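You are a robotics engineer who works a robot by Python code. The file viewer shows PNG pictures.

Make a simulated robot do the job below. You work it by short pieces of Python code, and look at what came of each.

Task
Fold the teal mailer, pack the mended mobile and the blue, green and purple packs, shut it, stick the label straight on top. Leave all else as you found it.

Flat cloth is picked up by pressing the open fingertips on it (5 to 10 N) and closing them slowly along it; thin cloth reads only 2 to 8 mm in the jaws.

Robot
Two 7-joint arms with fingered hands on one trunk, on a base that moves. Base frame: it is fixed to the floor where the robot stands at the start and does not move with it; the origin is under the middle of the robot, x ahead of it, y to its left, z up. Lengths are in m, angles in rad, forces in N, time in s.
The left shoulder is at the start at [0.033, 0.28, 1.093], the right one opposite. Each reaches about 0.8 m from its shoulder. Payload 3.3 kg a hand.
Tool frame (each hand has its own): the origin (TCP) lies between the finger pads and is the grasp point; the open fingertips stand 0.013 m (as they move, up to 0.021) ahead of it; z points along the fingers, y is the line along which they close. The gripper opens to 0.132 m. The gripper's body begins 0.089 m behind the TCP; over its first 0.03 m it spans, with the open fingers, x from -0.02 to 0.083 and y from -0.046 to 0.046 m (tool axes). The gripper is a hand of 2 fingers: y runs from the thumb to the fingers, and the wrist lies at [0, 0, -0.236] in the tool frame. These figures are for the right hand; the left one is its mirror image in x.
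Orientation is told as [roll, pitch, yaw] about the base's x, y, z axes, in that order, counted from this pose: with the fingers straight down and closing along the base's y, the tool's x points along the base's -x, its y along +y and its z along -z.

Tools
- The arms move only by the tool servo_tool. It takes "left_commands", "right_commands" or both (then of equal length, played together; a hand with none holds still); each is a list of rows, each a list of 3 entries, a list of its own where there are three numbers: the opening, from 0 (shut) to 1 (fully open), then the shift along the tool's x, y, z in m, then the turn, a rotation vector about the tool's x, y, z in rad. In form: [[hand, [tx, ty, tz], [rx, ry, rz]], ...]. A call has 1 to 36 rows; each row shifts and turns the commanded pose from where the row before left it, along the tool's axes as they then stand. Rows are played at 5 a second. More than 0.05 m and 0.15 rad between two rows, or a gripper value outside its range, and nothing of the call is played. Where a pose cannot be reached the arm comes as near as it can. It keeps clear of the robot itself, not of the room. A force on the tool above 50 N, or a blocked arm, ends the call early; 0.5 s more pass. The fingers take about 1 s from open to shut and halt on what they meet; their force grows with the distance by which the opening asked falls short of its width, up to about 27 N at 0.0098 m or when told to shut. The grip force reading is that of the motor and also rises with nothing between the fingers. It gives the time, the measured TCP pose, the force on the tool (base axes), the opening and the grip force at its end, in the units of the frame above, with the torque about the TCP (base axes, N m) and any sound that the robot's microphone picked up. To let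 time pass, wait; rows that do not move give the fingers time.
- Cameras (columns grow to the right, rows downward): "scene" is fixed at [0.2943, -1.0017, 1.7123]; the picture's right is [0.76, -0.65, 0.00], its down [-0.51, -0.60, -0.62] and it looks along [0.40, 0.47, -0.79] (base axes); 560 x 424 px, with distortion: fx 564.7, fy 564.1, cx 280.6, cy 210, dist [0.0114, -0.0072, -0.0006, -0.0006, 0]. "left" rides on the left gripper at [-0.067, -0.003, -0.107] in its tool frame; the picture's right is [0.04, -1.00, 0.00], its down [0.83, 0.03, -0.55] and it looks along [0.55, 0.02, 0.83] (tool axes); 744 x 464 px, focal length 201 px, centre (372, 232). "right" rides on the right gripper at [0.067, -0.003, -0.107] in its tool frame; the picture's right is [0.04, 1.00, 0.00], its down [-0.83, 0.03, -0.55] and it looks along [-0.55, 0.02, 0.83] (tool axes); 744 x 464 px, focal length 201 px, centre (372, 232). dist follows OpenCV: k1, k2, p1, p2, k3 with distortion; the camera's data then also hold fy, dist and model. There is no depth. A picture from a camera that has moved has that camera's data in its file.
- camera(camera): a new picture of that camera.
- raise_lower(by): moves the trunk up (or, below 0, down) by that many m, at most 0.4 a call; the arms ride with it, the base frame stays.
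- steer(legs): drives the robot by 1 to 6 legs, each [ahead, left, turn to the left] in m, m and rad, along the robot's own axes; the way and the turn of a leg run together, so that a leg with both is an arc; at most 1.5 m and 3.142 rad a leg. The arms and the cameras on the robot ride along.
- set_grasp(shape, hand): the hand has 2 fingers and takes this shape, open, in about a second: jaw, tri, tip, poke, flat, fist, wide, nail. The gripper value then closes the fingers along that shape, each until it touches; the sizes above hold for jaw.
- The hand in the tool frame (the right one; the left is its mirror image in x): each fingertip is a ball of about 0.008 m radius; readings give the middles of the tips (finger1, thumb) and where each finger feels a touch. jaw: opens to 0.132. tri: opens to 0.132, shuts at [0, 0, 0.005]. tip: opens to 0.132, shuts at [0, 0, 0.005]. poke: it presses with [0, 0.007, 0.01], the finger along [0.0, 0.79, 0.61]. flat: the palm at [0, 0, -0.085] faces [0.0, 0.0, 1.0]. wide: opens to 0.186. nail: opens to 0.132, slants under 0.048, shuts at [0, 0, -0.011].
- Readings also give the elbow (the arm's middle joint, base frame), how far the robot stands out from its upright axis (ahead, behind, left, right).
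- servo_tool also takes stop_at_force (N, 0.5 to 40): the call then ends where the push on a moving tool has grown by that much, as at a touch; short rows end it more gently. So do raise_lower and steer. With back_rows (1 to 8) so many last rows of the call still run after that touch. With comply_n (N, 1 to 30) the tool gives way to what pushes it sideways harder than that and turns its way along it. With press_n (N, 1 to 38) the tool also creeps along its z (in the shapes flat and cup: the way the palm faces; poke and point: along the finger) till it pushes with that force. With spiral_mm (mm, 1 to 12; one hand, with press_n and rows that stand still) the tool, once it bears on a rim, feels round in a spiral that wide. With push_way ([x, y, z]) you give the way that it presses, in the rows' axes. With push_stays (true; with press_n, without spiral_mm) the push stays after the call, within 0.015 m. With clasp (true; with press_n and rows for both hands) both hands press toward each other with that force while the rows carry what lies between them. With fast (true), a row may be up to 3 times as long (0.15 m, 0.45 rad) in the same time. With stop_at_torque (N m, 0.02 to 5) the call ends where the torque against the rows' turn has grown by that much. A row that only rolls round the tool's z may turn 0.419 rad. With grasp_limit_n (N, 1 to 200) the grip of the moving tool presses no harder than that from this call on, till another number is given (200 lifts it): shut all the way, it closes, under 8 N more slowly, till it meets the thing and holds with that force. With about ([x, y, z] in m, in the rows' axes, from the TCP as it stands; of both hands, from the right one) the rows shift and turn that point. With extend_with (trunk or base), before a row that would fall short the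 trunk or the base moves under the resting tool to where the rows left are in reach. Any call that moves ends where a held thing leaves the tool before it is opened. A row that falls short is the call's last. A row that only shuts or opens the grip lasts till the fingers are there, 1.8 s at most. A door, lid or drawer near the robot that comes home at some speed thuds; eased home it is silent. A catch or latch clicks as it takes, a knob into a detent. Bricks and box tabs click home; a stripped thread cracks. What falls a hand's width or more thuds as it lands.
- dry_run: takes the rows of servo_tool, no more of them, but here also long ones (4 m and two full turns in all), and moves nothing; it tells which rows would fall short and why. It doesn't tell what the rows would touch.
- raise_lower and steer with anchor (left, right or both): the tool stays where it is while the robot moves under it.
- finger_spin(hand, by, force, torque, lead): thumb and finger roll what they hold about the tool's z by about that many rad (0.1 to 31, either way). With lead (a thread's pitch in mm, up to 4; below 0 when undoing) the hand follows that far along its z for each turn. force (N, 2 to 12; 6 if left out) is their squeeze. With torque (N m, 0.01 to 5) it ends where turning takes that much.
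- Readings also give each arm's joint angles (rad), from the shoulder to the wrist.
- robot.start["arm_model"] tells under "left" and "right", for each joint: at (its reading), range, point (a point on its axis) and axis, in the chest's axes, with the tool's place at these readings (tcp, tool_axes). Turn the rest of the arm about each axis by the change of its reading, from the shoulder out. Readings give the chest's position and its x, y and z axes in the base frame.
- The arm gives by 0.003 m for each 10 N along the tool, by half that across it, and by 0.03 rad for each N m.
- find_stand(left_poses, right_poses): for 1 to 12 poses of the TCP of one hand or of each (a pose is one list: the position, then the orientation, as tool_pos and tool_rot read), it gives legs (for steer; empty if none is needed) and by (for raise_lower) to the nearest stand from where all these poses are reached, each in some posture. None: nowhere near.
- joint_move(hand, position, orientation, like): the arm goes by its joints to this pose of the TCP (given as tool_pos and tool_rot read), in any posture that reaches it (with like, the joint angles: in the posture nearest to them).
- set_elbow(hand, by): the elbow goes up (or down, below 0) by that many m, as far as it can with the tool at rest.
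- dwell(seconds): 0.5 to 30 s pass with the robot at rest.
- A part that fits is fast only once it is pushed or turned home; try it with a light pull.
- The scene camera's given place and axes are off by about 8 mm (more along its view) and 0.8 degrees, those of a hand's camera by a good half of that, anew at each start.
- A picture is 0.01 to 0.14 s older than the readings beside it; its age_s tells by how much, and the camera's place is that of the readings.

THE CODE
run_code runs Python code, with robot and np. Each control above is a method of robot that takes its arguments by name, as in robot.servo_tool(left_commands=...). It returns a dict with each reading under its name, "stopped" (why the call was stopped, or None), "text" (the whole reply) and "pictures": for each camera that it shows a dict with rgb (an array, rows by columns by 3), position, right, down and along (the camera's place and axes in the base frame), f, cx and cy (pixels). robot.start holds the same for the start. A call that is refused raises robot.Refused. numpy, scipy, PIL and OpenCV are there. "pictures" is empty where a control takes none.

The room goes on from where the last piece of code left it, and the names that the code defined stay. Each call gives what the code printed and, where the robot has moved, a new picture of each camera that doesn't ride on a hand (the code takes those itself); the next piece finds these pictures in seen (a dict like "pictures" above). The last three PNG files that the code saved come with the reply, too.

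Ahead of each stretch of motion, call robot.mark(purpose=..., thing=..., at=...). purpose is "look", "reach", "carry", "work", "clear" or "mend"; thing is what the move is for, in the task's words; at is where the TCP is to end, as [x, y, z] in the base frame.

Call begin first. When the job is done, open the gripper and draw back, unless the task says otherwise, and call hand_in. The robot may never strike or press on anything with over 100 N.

Request:
begin()

```text
The code runs in /workdir/runs/start0.
t: 0.0
left_tool_pos: [0.2834, -0.0103, 1.0086]
left_tool_rot: [0.001, 0.001, 0.0]
left_force: [0.6, 0.3, -0.2]
left_torque: [-0.02, -0.01, 0.05]
left_finger_gap: 0.1318
left_grasp_force: 0.0
left_shape: jaw
left_fingertips: [[0.0009, 0.0745, 0.005], [-0.0001, -0.0753, 0.0059]]
left_joint angles: [2.442, -0.175, -1.576, 1.529, -1.428, 0.796, -1.379]
left_elbow: [0.2284, 0.2025, 1.2941]
right_tool_pos: [0.3722, -0.4025, 1.0055]
right_tool_rot: [0.001, 0.002, -0.001]
right_force: [0.0, 0.1, -0.6]
right_torque: [0.03, -0.01, 0.01]
right_finger_gap: 0.1321
right_grasp_force: 0.1
right_shape: jaw
right_fingertips: [[0.0005, 0.0752, 0.0046], [-0.0006, -0.0743, 0.0054]]
right_joint angles: [-0.318, 2.538, 0.463, 1.717, -1.255, 0.833, 0.712]
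right_elbow: [0.1494, -0.4332, 1.312]
trunk travel left (down, up): [-0.375, 0.386]
robot x, y, heading: [0.0027, -0.0007, -0.005]
stands out: [0.421, 0.28, 0.338, 0.512]
chest position: [0.0173, -0.0025, 1.0942]
chest axes: [[0.9978, 0.0001, -0.0668], [0.0, 1.0, 0.0019], [0.0668, -0.0018, 0.9978]]
at 0 s; pictures: scene
```

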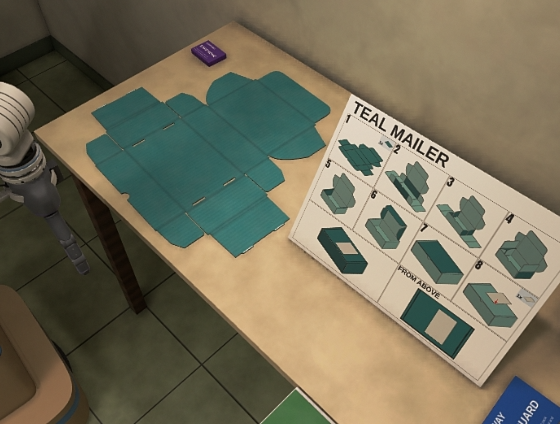

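```python
from PIL import Image
import cv2, os
print(robot.start.keys())
print(robot.start['text'])
print(robot.start['arm_model'])
P={}
for c in ['scene','left','right']:
    r=robot.camera(camera=c)
    p=r['pictures'][c]; P[c]=p
    print(c,{k:v for k,v in p.items() if k!='rgb'})
    im=Image.fromarray(p['rgb']); s=3 if c=='scene' else 2
    im.resize((im.width*s,im.height*s),Image.LANCZOS).save(f'{c}0.png')
print(os.getcwd(), os.listdir('.'))
```

```text
dict_keys(['stopped', 'text', 't', 'left_tool_pos', 'left_tool_rot', 'left_force', 'left_torque', 'left_finger_gap', 'left_grasp_force', 'left_shape', 'left_fingertips', 'left_joint angles', 'left_elbow', 'right_tool_pos', 'right_tool_rot', 'right_force', 'right_torque', 'right_finger_gap', 'right_grasp_force', 'right_shape', 'right_fingertips', 'right_joint angles', 'right_elbow', 'trunk travel left (down, up)', 'robot x, y, heading', 'stands out', 'chest position', 'chest axes', 'pictures', 'arm_model'])
t: 0.0
left_tool_pos: [0.2834, -0.0103, 1.0086]
left_tool_rot: [0.001, 0.001, 0.0]
left_force: [0.6, 0.3, -0.2]
left_torque: [-0.02, -0.01, 0.05]
left_finger_gap: 0.1318
left_grasp_force: 0.0
left_shape: jaw
left_fingertips: [[0.0009, 0.0745, 0.005], [-0.0001, -0.0753, 0.0059]]
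left_joint angles: [2.442, -0.175, -1.576, 1.529, -1.428, 0.796, -1.379]
left_elbow: [0.2284, 0.2025, 1.2941]
right_tool_pos: [0.3722, -0.4025, 1.0055]
right_tool_rot: [0.001, 0.002, -0.001]
right_force: [0.0, 0.1, -0.6]
right_torque: [0.03, -0.01, 0.01]
right_finger_gap: 0.1321
right_grasp_force: 0.1
right_shape: jaw
right_fingertips: [[0.0005, 0.0752, 0.0046], [-0.0006, -0.0743, 0.0054]]
right_joint angles: [-0.318, 2.538, 0.463, 1.717, -1.255, 0.833, 0.712]
right_elbow: [0.1494, -0.4332, 1.312]
trunk travel left (down, up): [-0.375, 0.386]
robot x, y, heading: [0.0027, -0.0007, -0.005]
stands out: [0.421, 0.28, 0.338, 0.512]
chest position: [0.0173, -0.0025, 1.0942]
chest axes: [[0.9978, 0.0001, -0.0668], [0.0, 1.0, 0.0019], [0.0668, -0.0018, 0.9978]]
{'left': {'at': [2.44102, -0.17541, -1.57533, 1.52926, -1.42785, 0.79622, -1.37829], 'range': [[-1.15192, 2.96706], [-0.40143, 2.56563], [-2.56563, 2.56563], [0.03491, 2.51327], [-1.46608, 1.46608], [-2.00713, 2.00713], [-3.00197, 3.00197]], 'point': [[0.0164, 0.2162, 0.0004], [0.0164, 0.2822, 0.0003], [0.0716, 0.2671, 0.0662], [0.1974, 0.2039, 0.2164], [0.1991, 0.0039, 0.2174], [0.252, -0.0059, 0.1714], [0.2557, -0.006, 0.1165]], 'axis': [[-0.0001, -1.0, 0.0018], [-0.7666, 0.0013, 0.6421], [-0.6322, 0.1732, -0.7552], [0.7671, 0.0031, -0.6415], [-0.6362, 0.1322, -0.7601], [0.1909, 0.9816, 0.0109], [-0.0681, 0.0022, 0.9977]], 'slides': [False, False, False, False, False, False, False], 'tcp': [0.2681, -0.0064, -0.0644], 'tool_axes': [[-0.9977, -0.0002, -0.0681], [0.0, 1.0, -0.0022], [0.0681, -0.0022, -0.9977]]}, 'right': {'at': [-0.31852, 2.53684, 0.46286, 1.71671, -1.25489, 0.83217, 0.71192], 'range': [[-1.15192, 2.96706], [-0.40143, 2.56563], [-2.56563, 2.56563], [0.03491, 2.51327], [-1.46608, 1.46608], [-2.00713, 2.00713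], [-3.00197, 3.00197]], 'point': [[0.0163, -0.2121, 0.0012], [0.0163, -0.2782, 0.0013], [0.0386, -0.3277, 0.0697], [0.1169, -0.4329, 0.2283], [0.3026, -0.3591, 0.2204], [0.3399, -0.3989, 0.1753], [0.3437, -0.399, 0.1204]], 'axis': [[-0.0001, -1.0, 0.0018], [-0.9507, 0.0007, 0.31], [0.255, -0.5671, 0.7832], [-0.2667, 0.7373, 0.6207], [0.3874, -0.5077, 0.7695], [0.7559, 0.6527, 0.0501], [0.0689, -0.0032, -0.9976]], 'slides': [False, False, False, False, False, False, False], 'tcp': [0.3562, -0.3996, -0.0605], 'tool_axes': [[-0.9976, 0.0008, -0.0689], [0.001, 1.0, -0.0032], [0.0689, -0.0032, -0.9976]]}}
scene {'position': array([ 0.2943, -1.0017,  1.7123]), 'right': array([ 0.7636, -0.6457,  0.    ]), 'down': array([-0.5088, -0.6017, -0.6158]), 'along': array([ 0.3976,  0.4702, -0.7879]), 'f': 564.7, 'cx': 280.6, 'cy': 210.0, 'fy': 564.1, 'dist': array([ 0.0114, -0.0072, -0.0006, -0.0006,  0.    ]), 'model': 'radial', 'age_s': 0.02}
left {'position': array([ 0.3514, -0.0121,  1.1175]), 'right': array([-0.0418, -0.9992, -0.0017]), 'down': array([-0.8318,  0.0339,  0.5541]), 'along': array([-0.5535,  0.0246, -0.8324]), 'f': 201.2, 'cx': 372.0, 'cy': 232.0, 'age_s': 0.031}
right {'position': array([ 0.3046, -0.4056,  1.1128]), 'right': array([-3.820e-02,  9.993e-01,  2.000e-04]), 'down': array([0.8332, 0.0317, 0.552 ]), 'along': array([ 0.5516,  0.0214, -0.8339]), 'f': 201.2, 'cx': 372.0, 'cy': 232.0, 'age_s': 0.03}
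/workdir/runs/start0 ['now.json', '.link', 'left0.png', '.new', '.mark', '.shown', 'right0.png', 'scene0.png', 'printed.txt', 'pics']
at 0 s; pictures: scene0.png, left0.png, right0.png
```

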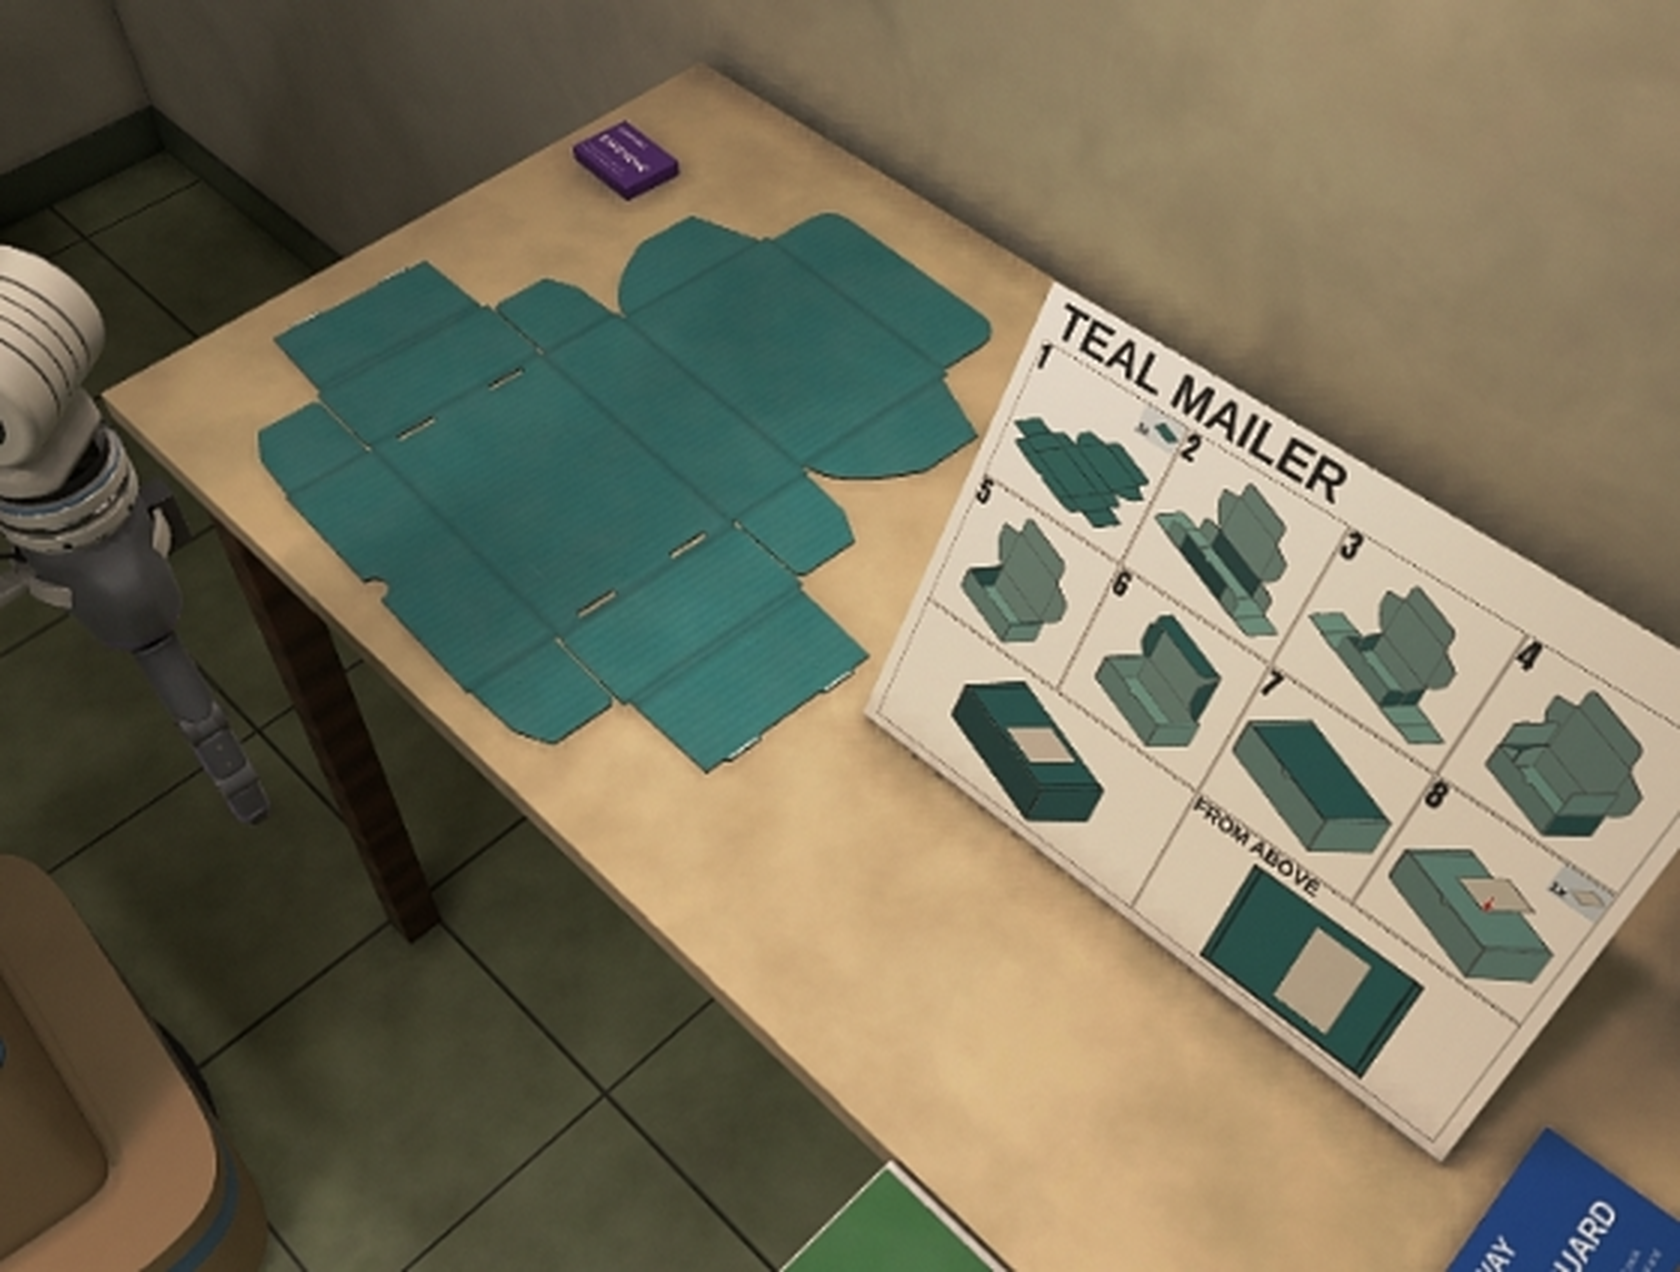

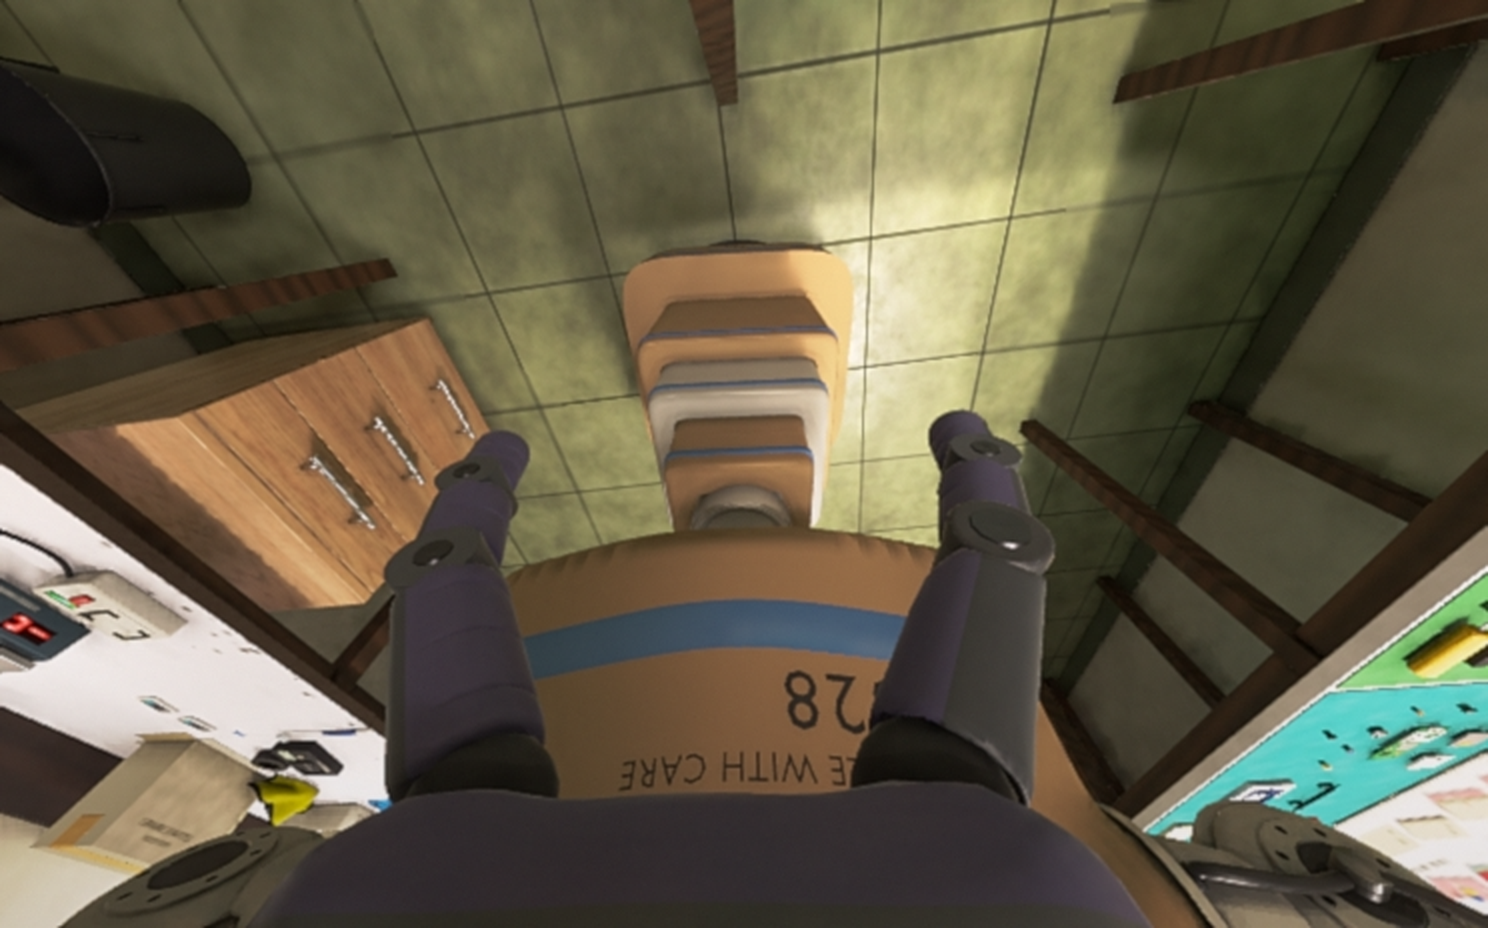

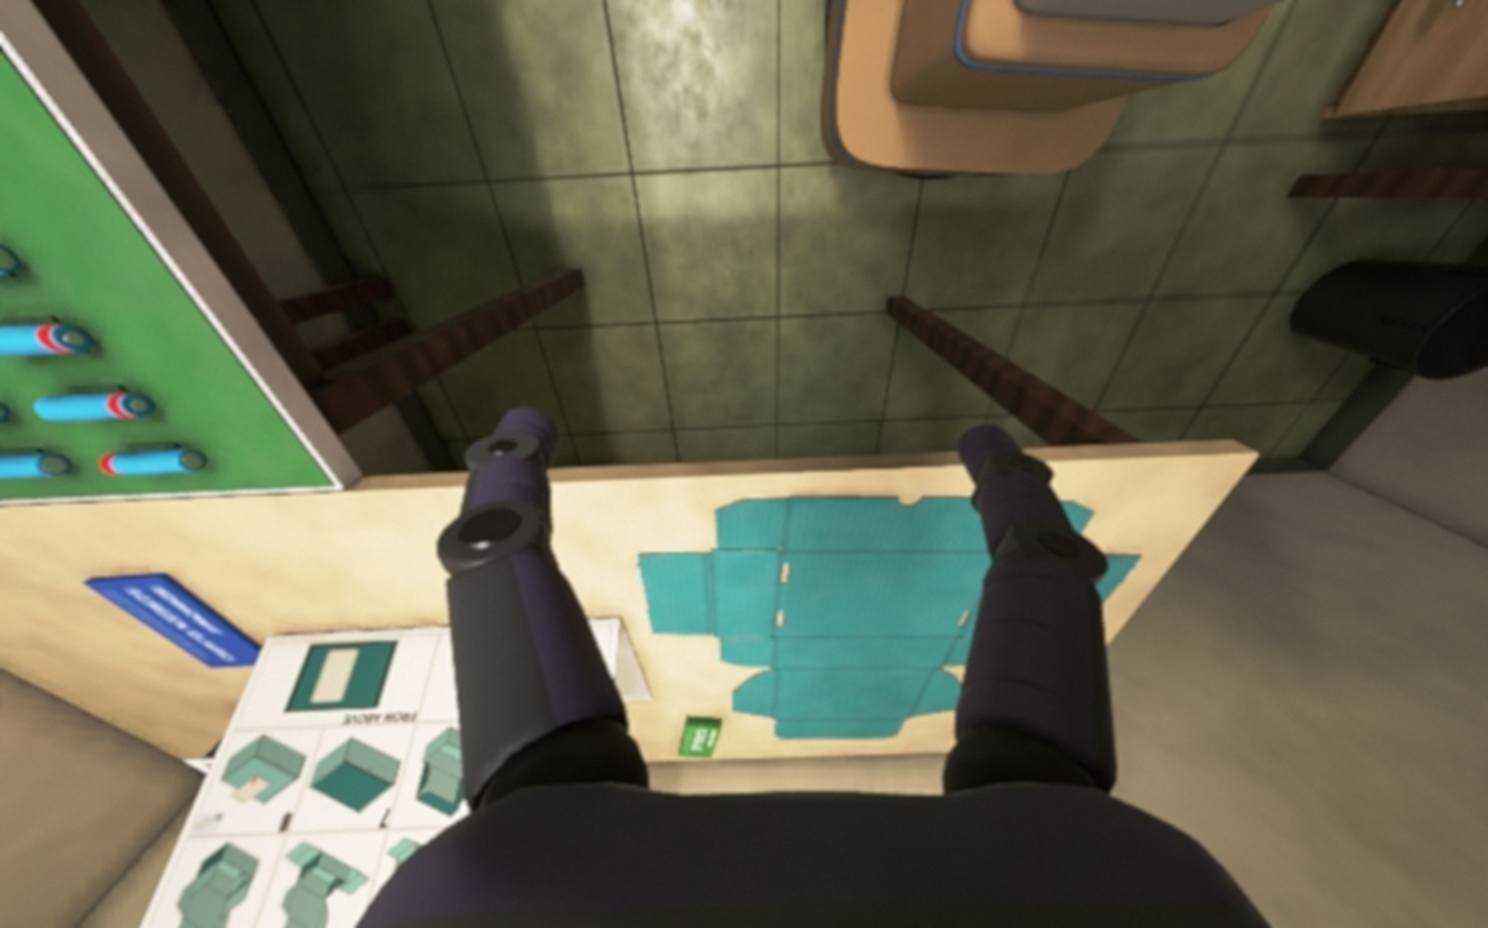

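```python
from scipy.spatial.transform import Rotation as Rot
np.set_printoptions(precision=4,suppress=True,linewidth=160)
def ray(p,u,v):
    if 'dist' in p:
        K=np.array([[p['f'],0,p['cx']],[0,p['fy'],p['cy']],[0,0,1]])
        x,y=cv2.undistortPoints(np.array([[[u,v]]],float),K,np.array(p['dist']))[0,0]
    else:
        x=(u-p['cx'])/p['f']; y=(v-p['cy'])/p['f']
    d=x*p['right']+y*p['down']+p['along']
    return np.array(p['position']),d/np.linalg.norm(d)
def onz(p,u,v,z):
    o,d=ray(p,u,v); return o+d*(z-o[2])/d[2]
def proj(p,X):
    X=np.atleast_2d(X)-p['position']
    x=X@p['right']/(X@p['along']); y=X@p['down']/(X@p['along'])
    if 'dist' in p:
        k1,k2,p1,p2,k3=p['dist']; r2=x*x+y*y; s=1+k1*r2+k2*r2**2+k3*r2**3
        x,y=x*s+2*p1*x*y+p2*(r2+2*x*x), y*s+p1*(r2+2*y*y)+2*p2*x*y
    return np.stack([x*p['f']+p['cx'],y*p.get('fy',p['f'])+p['cy']],-1)
def tri(*obs):
    A=np.zeros((3,3));b=np.zeros(3);rs=[]
    for p,u,v in obs:
        o,d=ray(p,u,v);M=np.eye(3)-np.outer(d,d);A+=M;b+=M@o;rs.append((o,M))
    X=np.linalg.solve(A,b); return X,[round(float(np.linalg.norm(M@(X-o))),4) for o,M in rs]
def crop(p,box,s,name,grid=0):
    im=Image.fromarray(p['rgb']).crop(box); im=im.resize((int(im.width*s),int(im.height*s)),Image.BICUBIC)
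    if grid:
        from PIL import ImageDraw
        d=ImageDraw.Draw(im)
        for u in range((box[0]//grid+1)*grid,box[2],grid):
            x=(u-box[0]+.5)*s; d.line([(x,0),(x,8)],fill=(255,255,0)); d.text((x+2,8),str(u),fill=(255,255,0))
        for v in range((box[1]//grid+1)*grid,box[3],grid):
            y=(v-box[1]+.5)*s; d.line([(0,y),(8,y)],fill=(255,255,0)); d.text((9,y-4),str(v),fill=(255,255,0))
    im.save(name)
def avg(cam,n=6):
    ps=[robot.camera(camera=cam)['pictures'][cam] for i in range(n)]
    p=dict(ps[-1]); p['rgb']=np.mean([q['rgb'].astype(float) for q in ps],0).round().astype(np.uint8); return p
S0=avg('scene',4); R0=P['right']; L0=P['left']
# card rectify
src=np.float32([[1053,283],[1775,700],[1445,1162],[866,714]])/3-0.33
H=cv2.getPerspectiveTransform(src,np.float32([[0,0],[1600,0],[1600,1250],[0,1250]]))
Image.fromarray(cv2.warpPerspective(S0['rgb'],H,(1600,1250),flags=cv2.INTER_CUBIC)).save('card.png')
crop(R0,(300,220,640,400),5,'r.png',20)
crop(L0,(0,220,744,464),2.5,'l.png',20)
for a,b in [((707,772),(641,553)),((868,657),(650,633)),((103,393),(1258,453)),((378,585),(910,503)),((597,604),(785,572)),((687,545),(780,619))]:
    print(tri((S0,a[0]/3-.33,a[1]/3-.33),(R0,b[0]/2-.25,b[1]/2-.25)))
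```

```text
(array([ 0.6076, -0.4996,  0.8213]), [0.0014, 0.0014])
(array([ 0.7397, -0.5006,  0.8254]), [0.001, 0.001])
(array([0.4716, 0.0593, 0.8144]), [0.0064, 0.0064])
(array([ 0.5229, -0.2506,  0.8373]), [0.0013, 0.0013])
(array([ 0.6295, -0.3497,  0.8251]), [0.0017, 0.0017])
(array([ 0.7065, -0.3481,  0.8266]), [0.0019, 0.0019])
at 0 s; pictures: card.png, r.png, l.png
```

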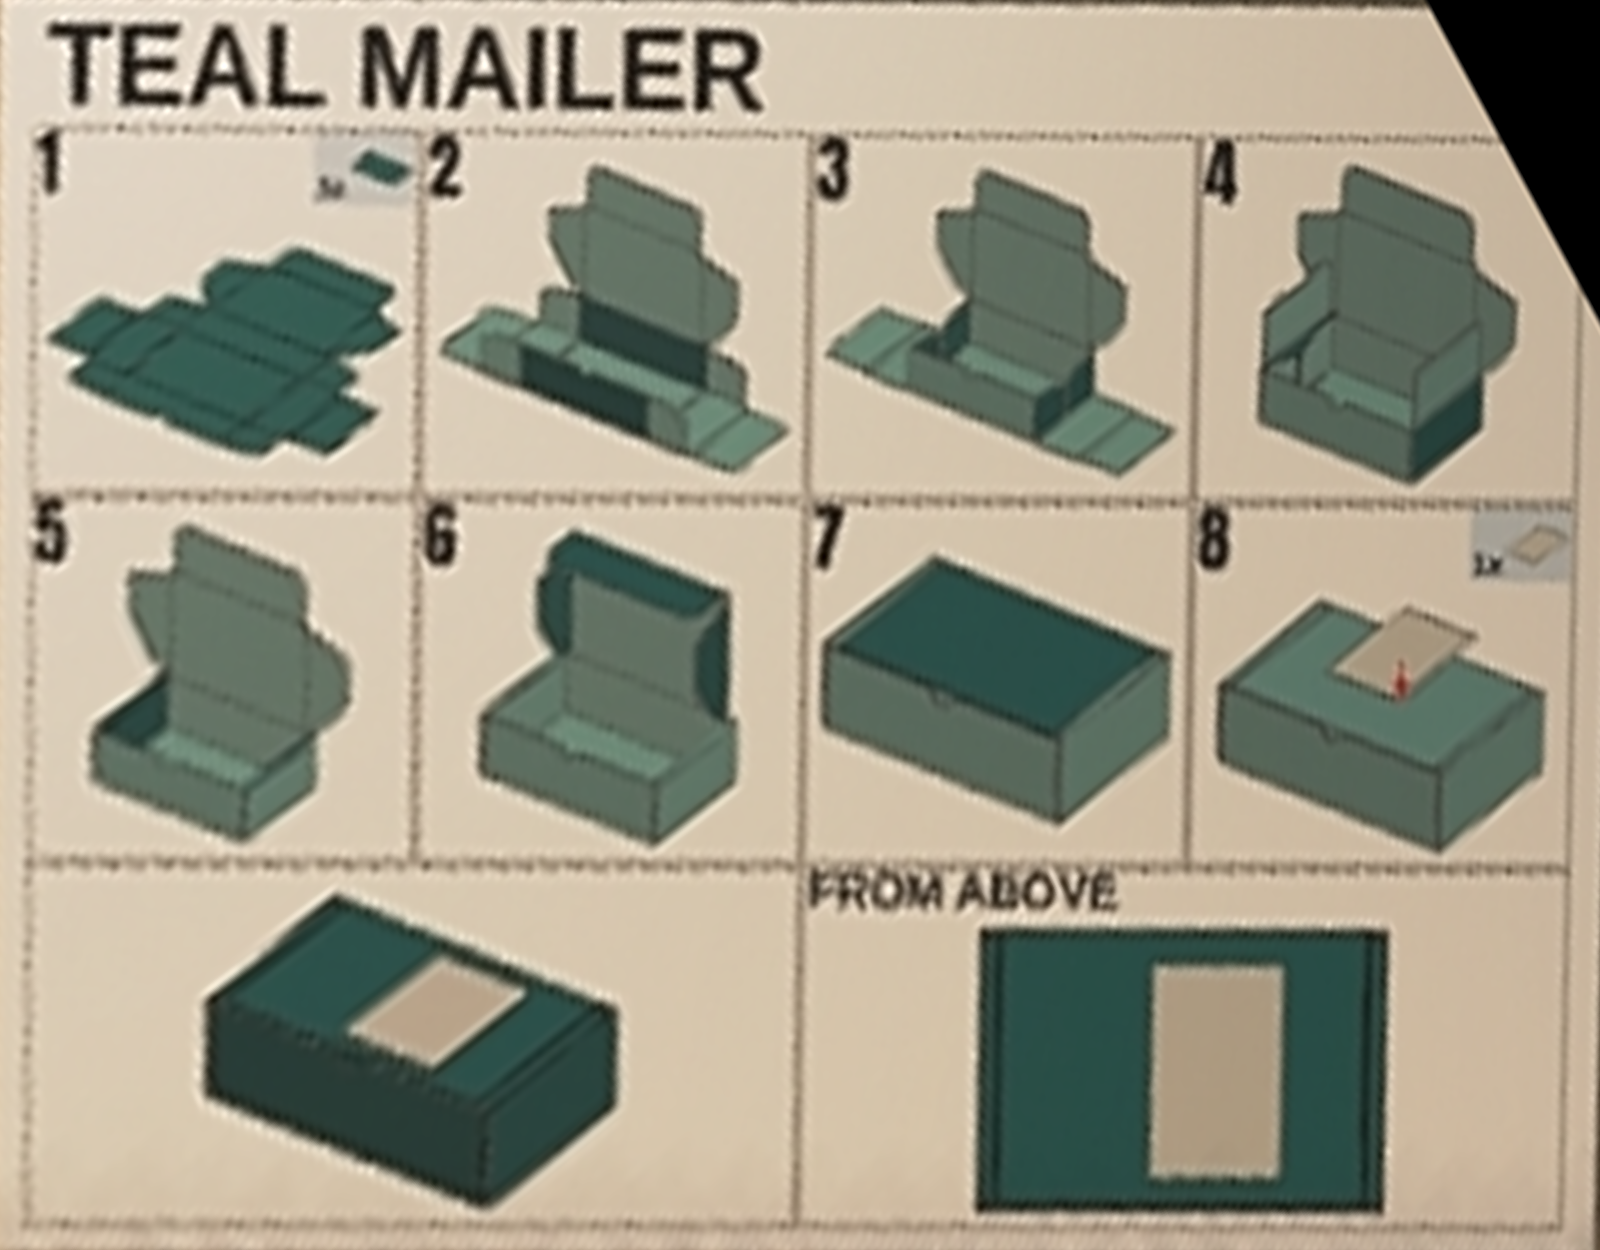

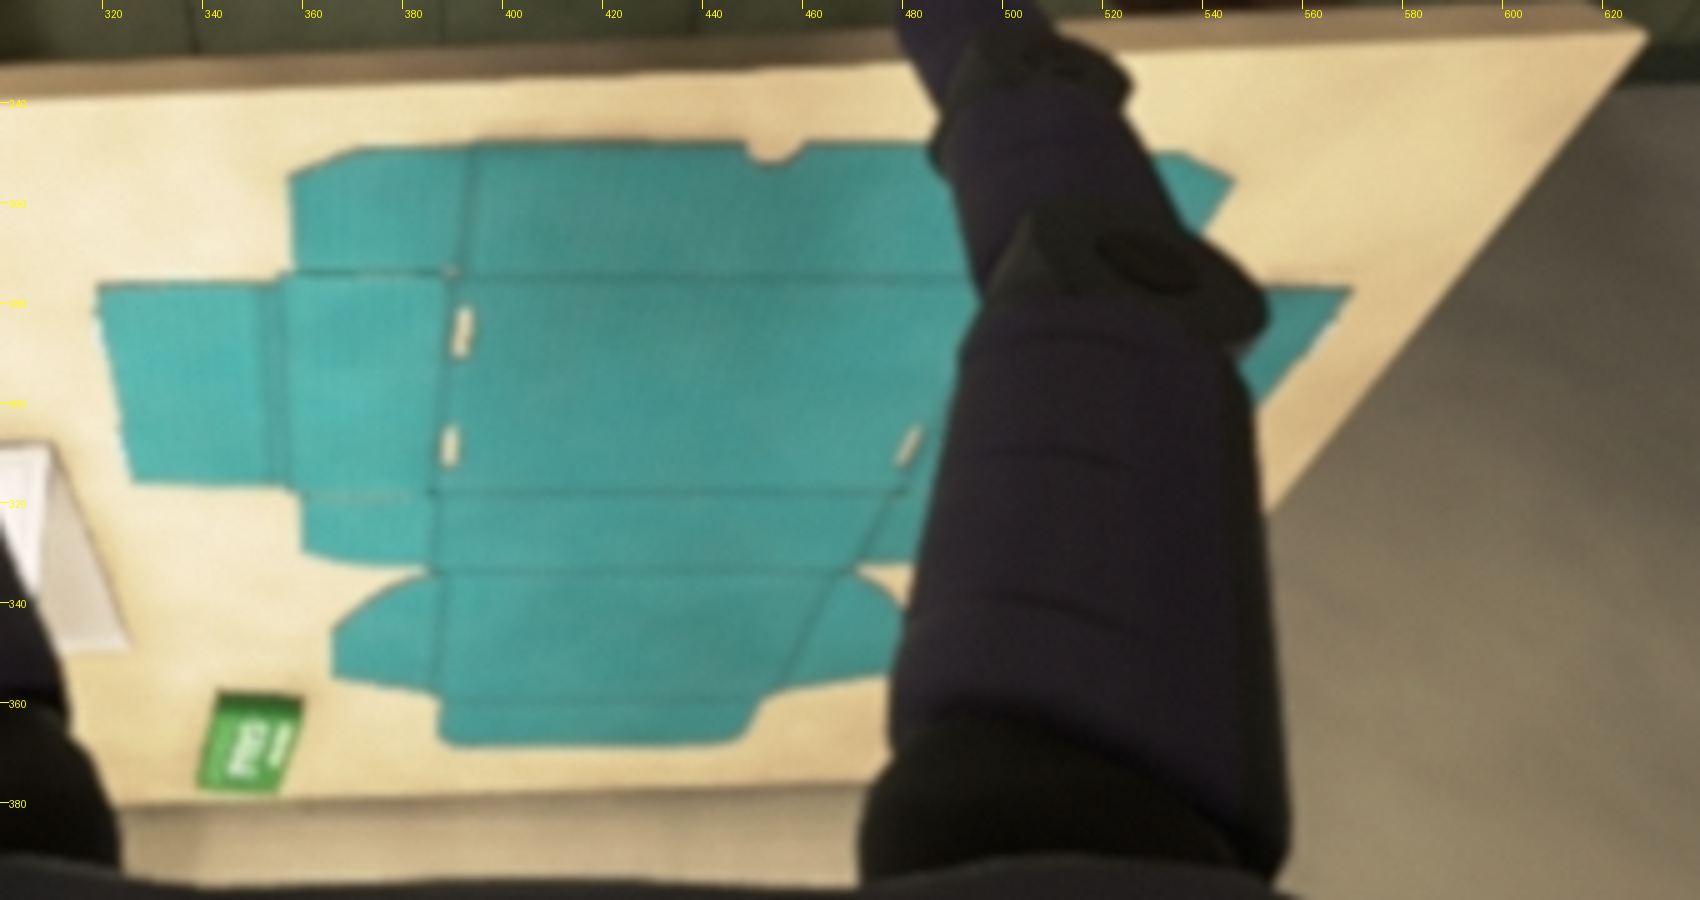

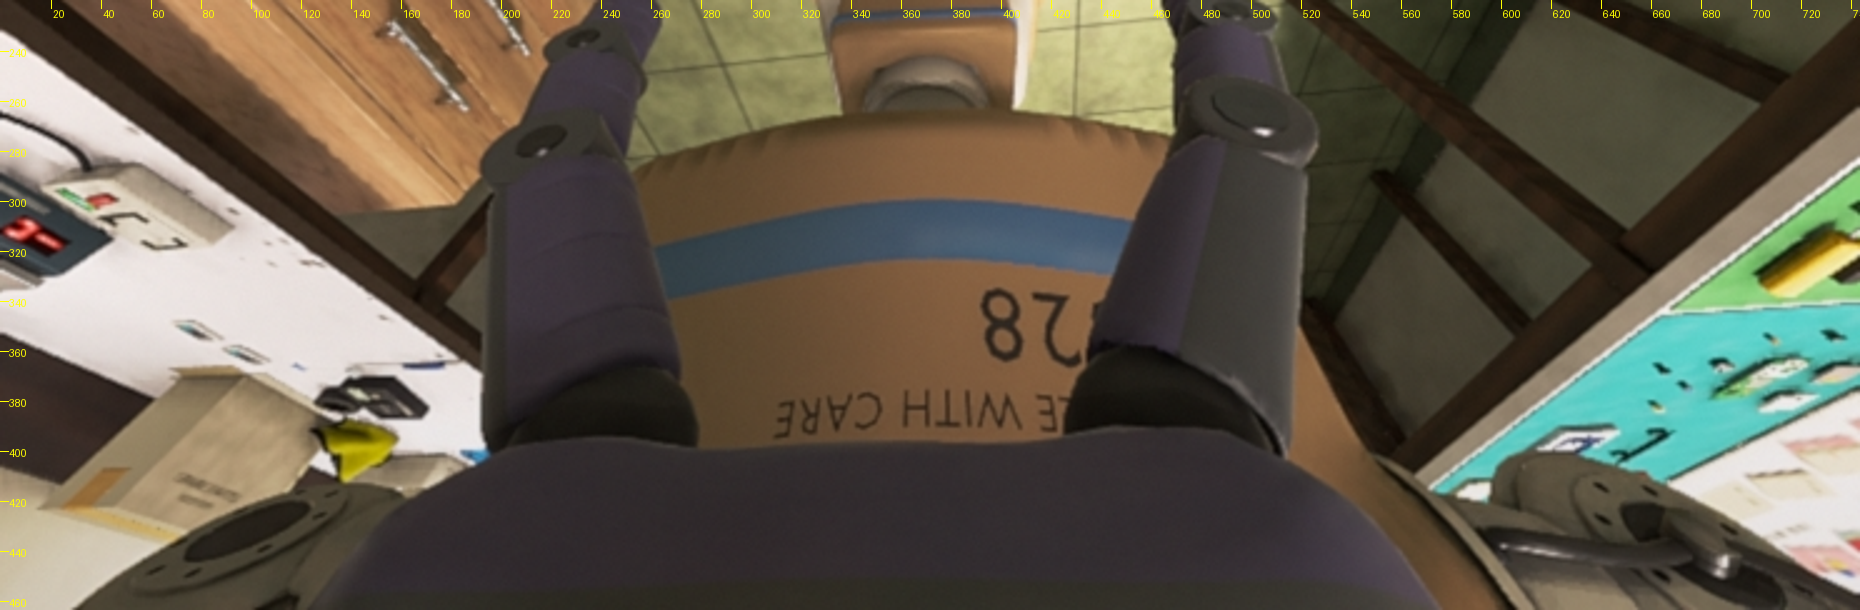

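```python
from PIL import ImageDraw
def ortho(p,z,xr,yr,ppm,name=None,grid=0.05):
    # picture: up = +x, left = +y
    xs=np.arange(xr[1],xr[0],-1/ppm); ys=np.arange(yr[1],yr[0],-1/ppm)
    Y,X=np.meshgrid(ys,xs); W=np.stack([X,Y,np.full_like(X,z)],-1).reshape(-1,3)
    uv=proj(p,W).reshape(X.shape+(2,)).astype(np.float32)
    bad=((W-p['position'])@p['along']<=0).reshape(X.shape); uv[bad]=-10
    im=Image.fromarray(cv2.remap(p['rgb'],uv[...,0],uv[...,1],cv2.INTER_CUBIC))
    if grid:
        d=ImageDraw.Draw(im)
        for x in np.arange(np.ceil(xr[0]/grid)*grid,xr[1],grid):
            v=(xr[1]-x)*ppm; d.text((2,v-5),f'{x:.2f}',fill=(255,255,0))
            for y in np.arange(np.ceil(yr[0]/grid)*grid,yr[1],grid):
                u=(yr[1]-y)*ppm; d.line([(u-3,v),(u+3,v)],fill=(255,0,0)); d.line([(u,v-3),(u,v+3)],fill=(255,0,0))
        for y in np.arange(np.ceil(yr[0]/grid)*grid,yr[1],grid):
            d.text(((yr[1]-y)*ppm-12,2),f'{y:.2f}',fill=(255,255,0))
    if name: im.save(name)
    return im
ortho(S0,0.825,(0.45,1.12),(-0.6,0.1),2000,'o1.png')
ortho(R0,0.825,(0.2,1.3),(-1.4,0.15),1000,'o2.png',0.1)
```

```text
at 0 s; pictures: o1.png, o2.png
```

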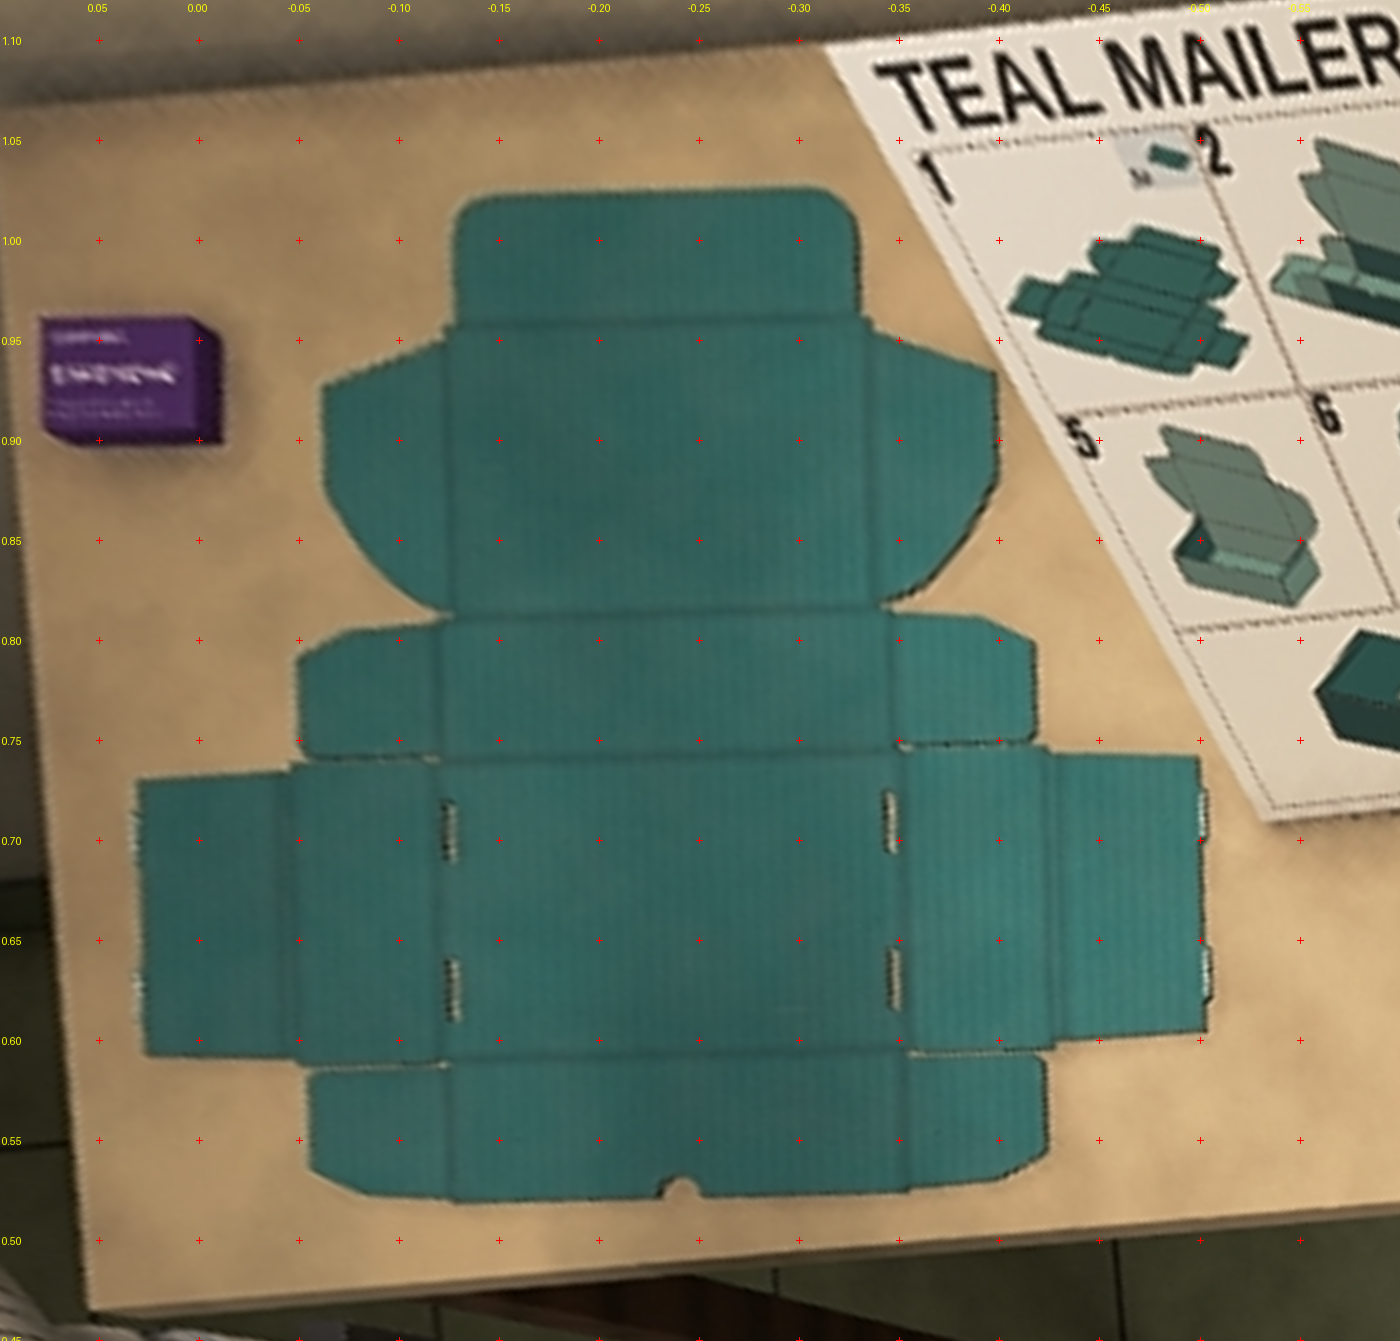

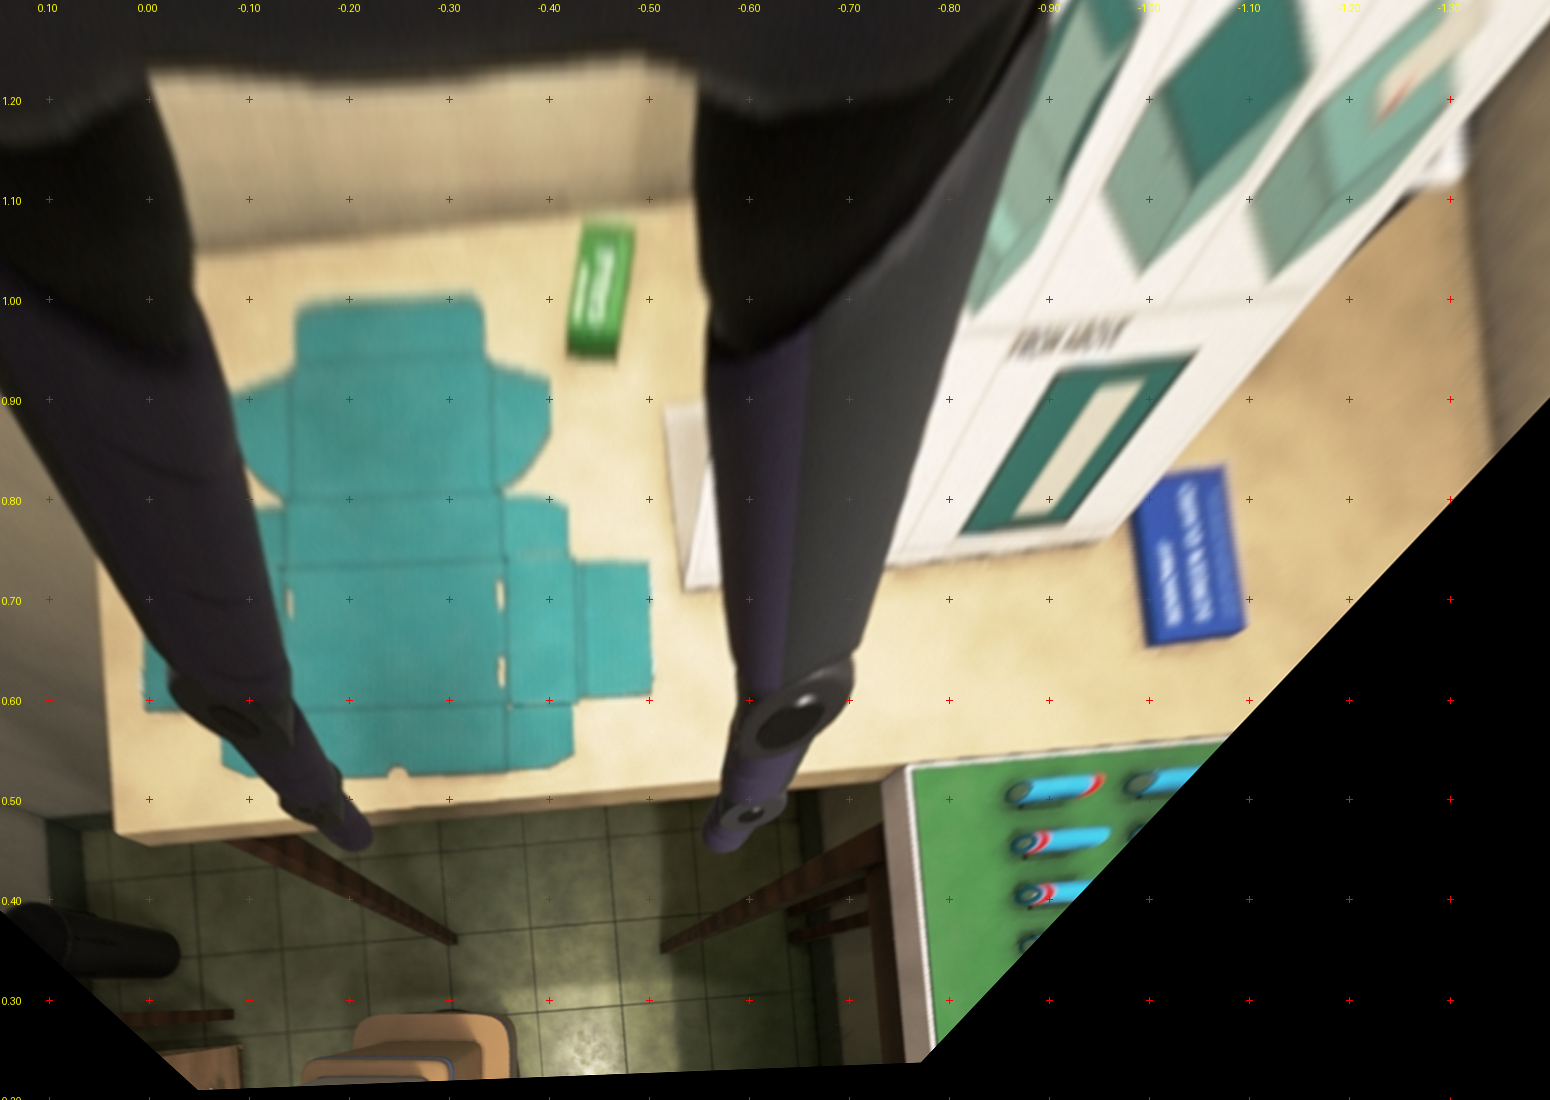

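```python
R0=avg('right',6); L0=avg('left',6)
crop(R0,(0,270,220,464),6,'r.png',20)
crop(S0,(75,60,345,270),6,'s.png',20)
crop(L0,(540,250,744,464),6,'l.png',20)
print(os.listdir('pics'))
print([a for a in dir(robot) if not a.startswith('_')])
```

```text
['001_scene.png', '014_right.json', '004_right.png', '012_right.png', '011_right.json', '004_right.json', '000_scene.png', '010_right.json', '000_left.json', '016_left.json', '006_scene.png', '000_left.png', '003_left.json', '002_scene.png', '007_scene.png', '017_left.json', '000_scene.json', '013_right.json', '015_left.png', '020_left.png', '011_right.png', '005_scene.png', '018_left.png', '005_scene.json', '009_right.json', '000_right.png', '020_left.json', '017_left.png', '006_scene.json', '009_right.png', '018_left.json', '014_right.png', '015_left.json', '007_scene.json', '008_scene.png', '019_left.json', '019_left.png', '002_scene.json', '008_scene.json', '016_left.png', '013_right.png', '003_left.png', '012_right.json', '010_right.png', '001_scene.json', '000_right.json']
['Refused', 'start']
at 0 s; pictures: r.png, s.png, l.png
```

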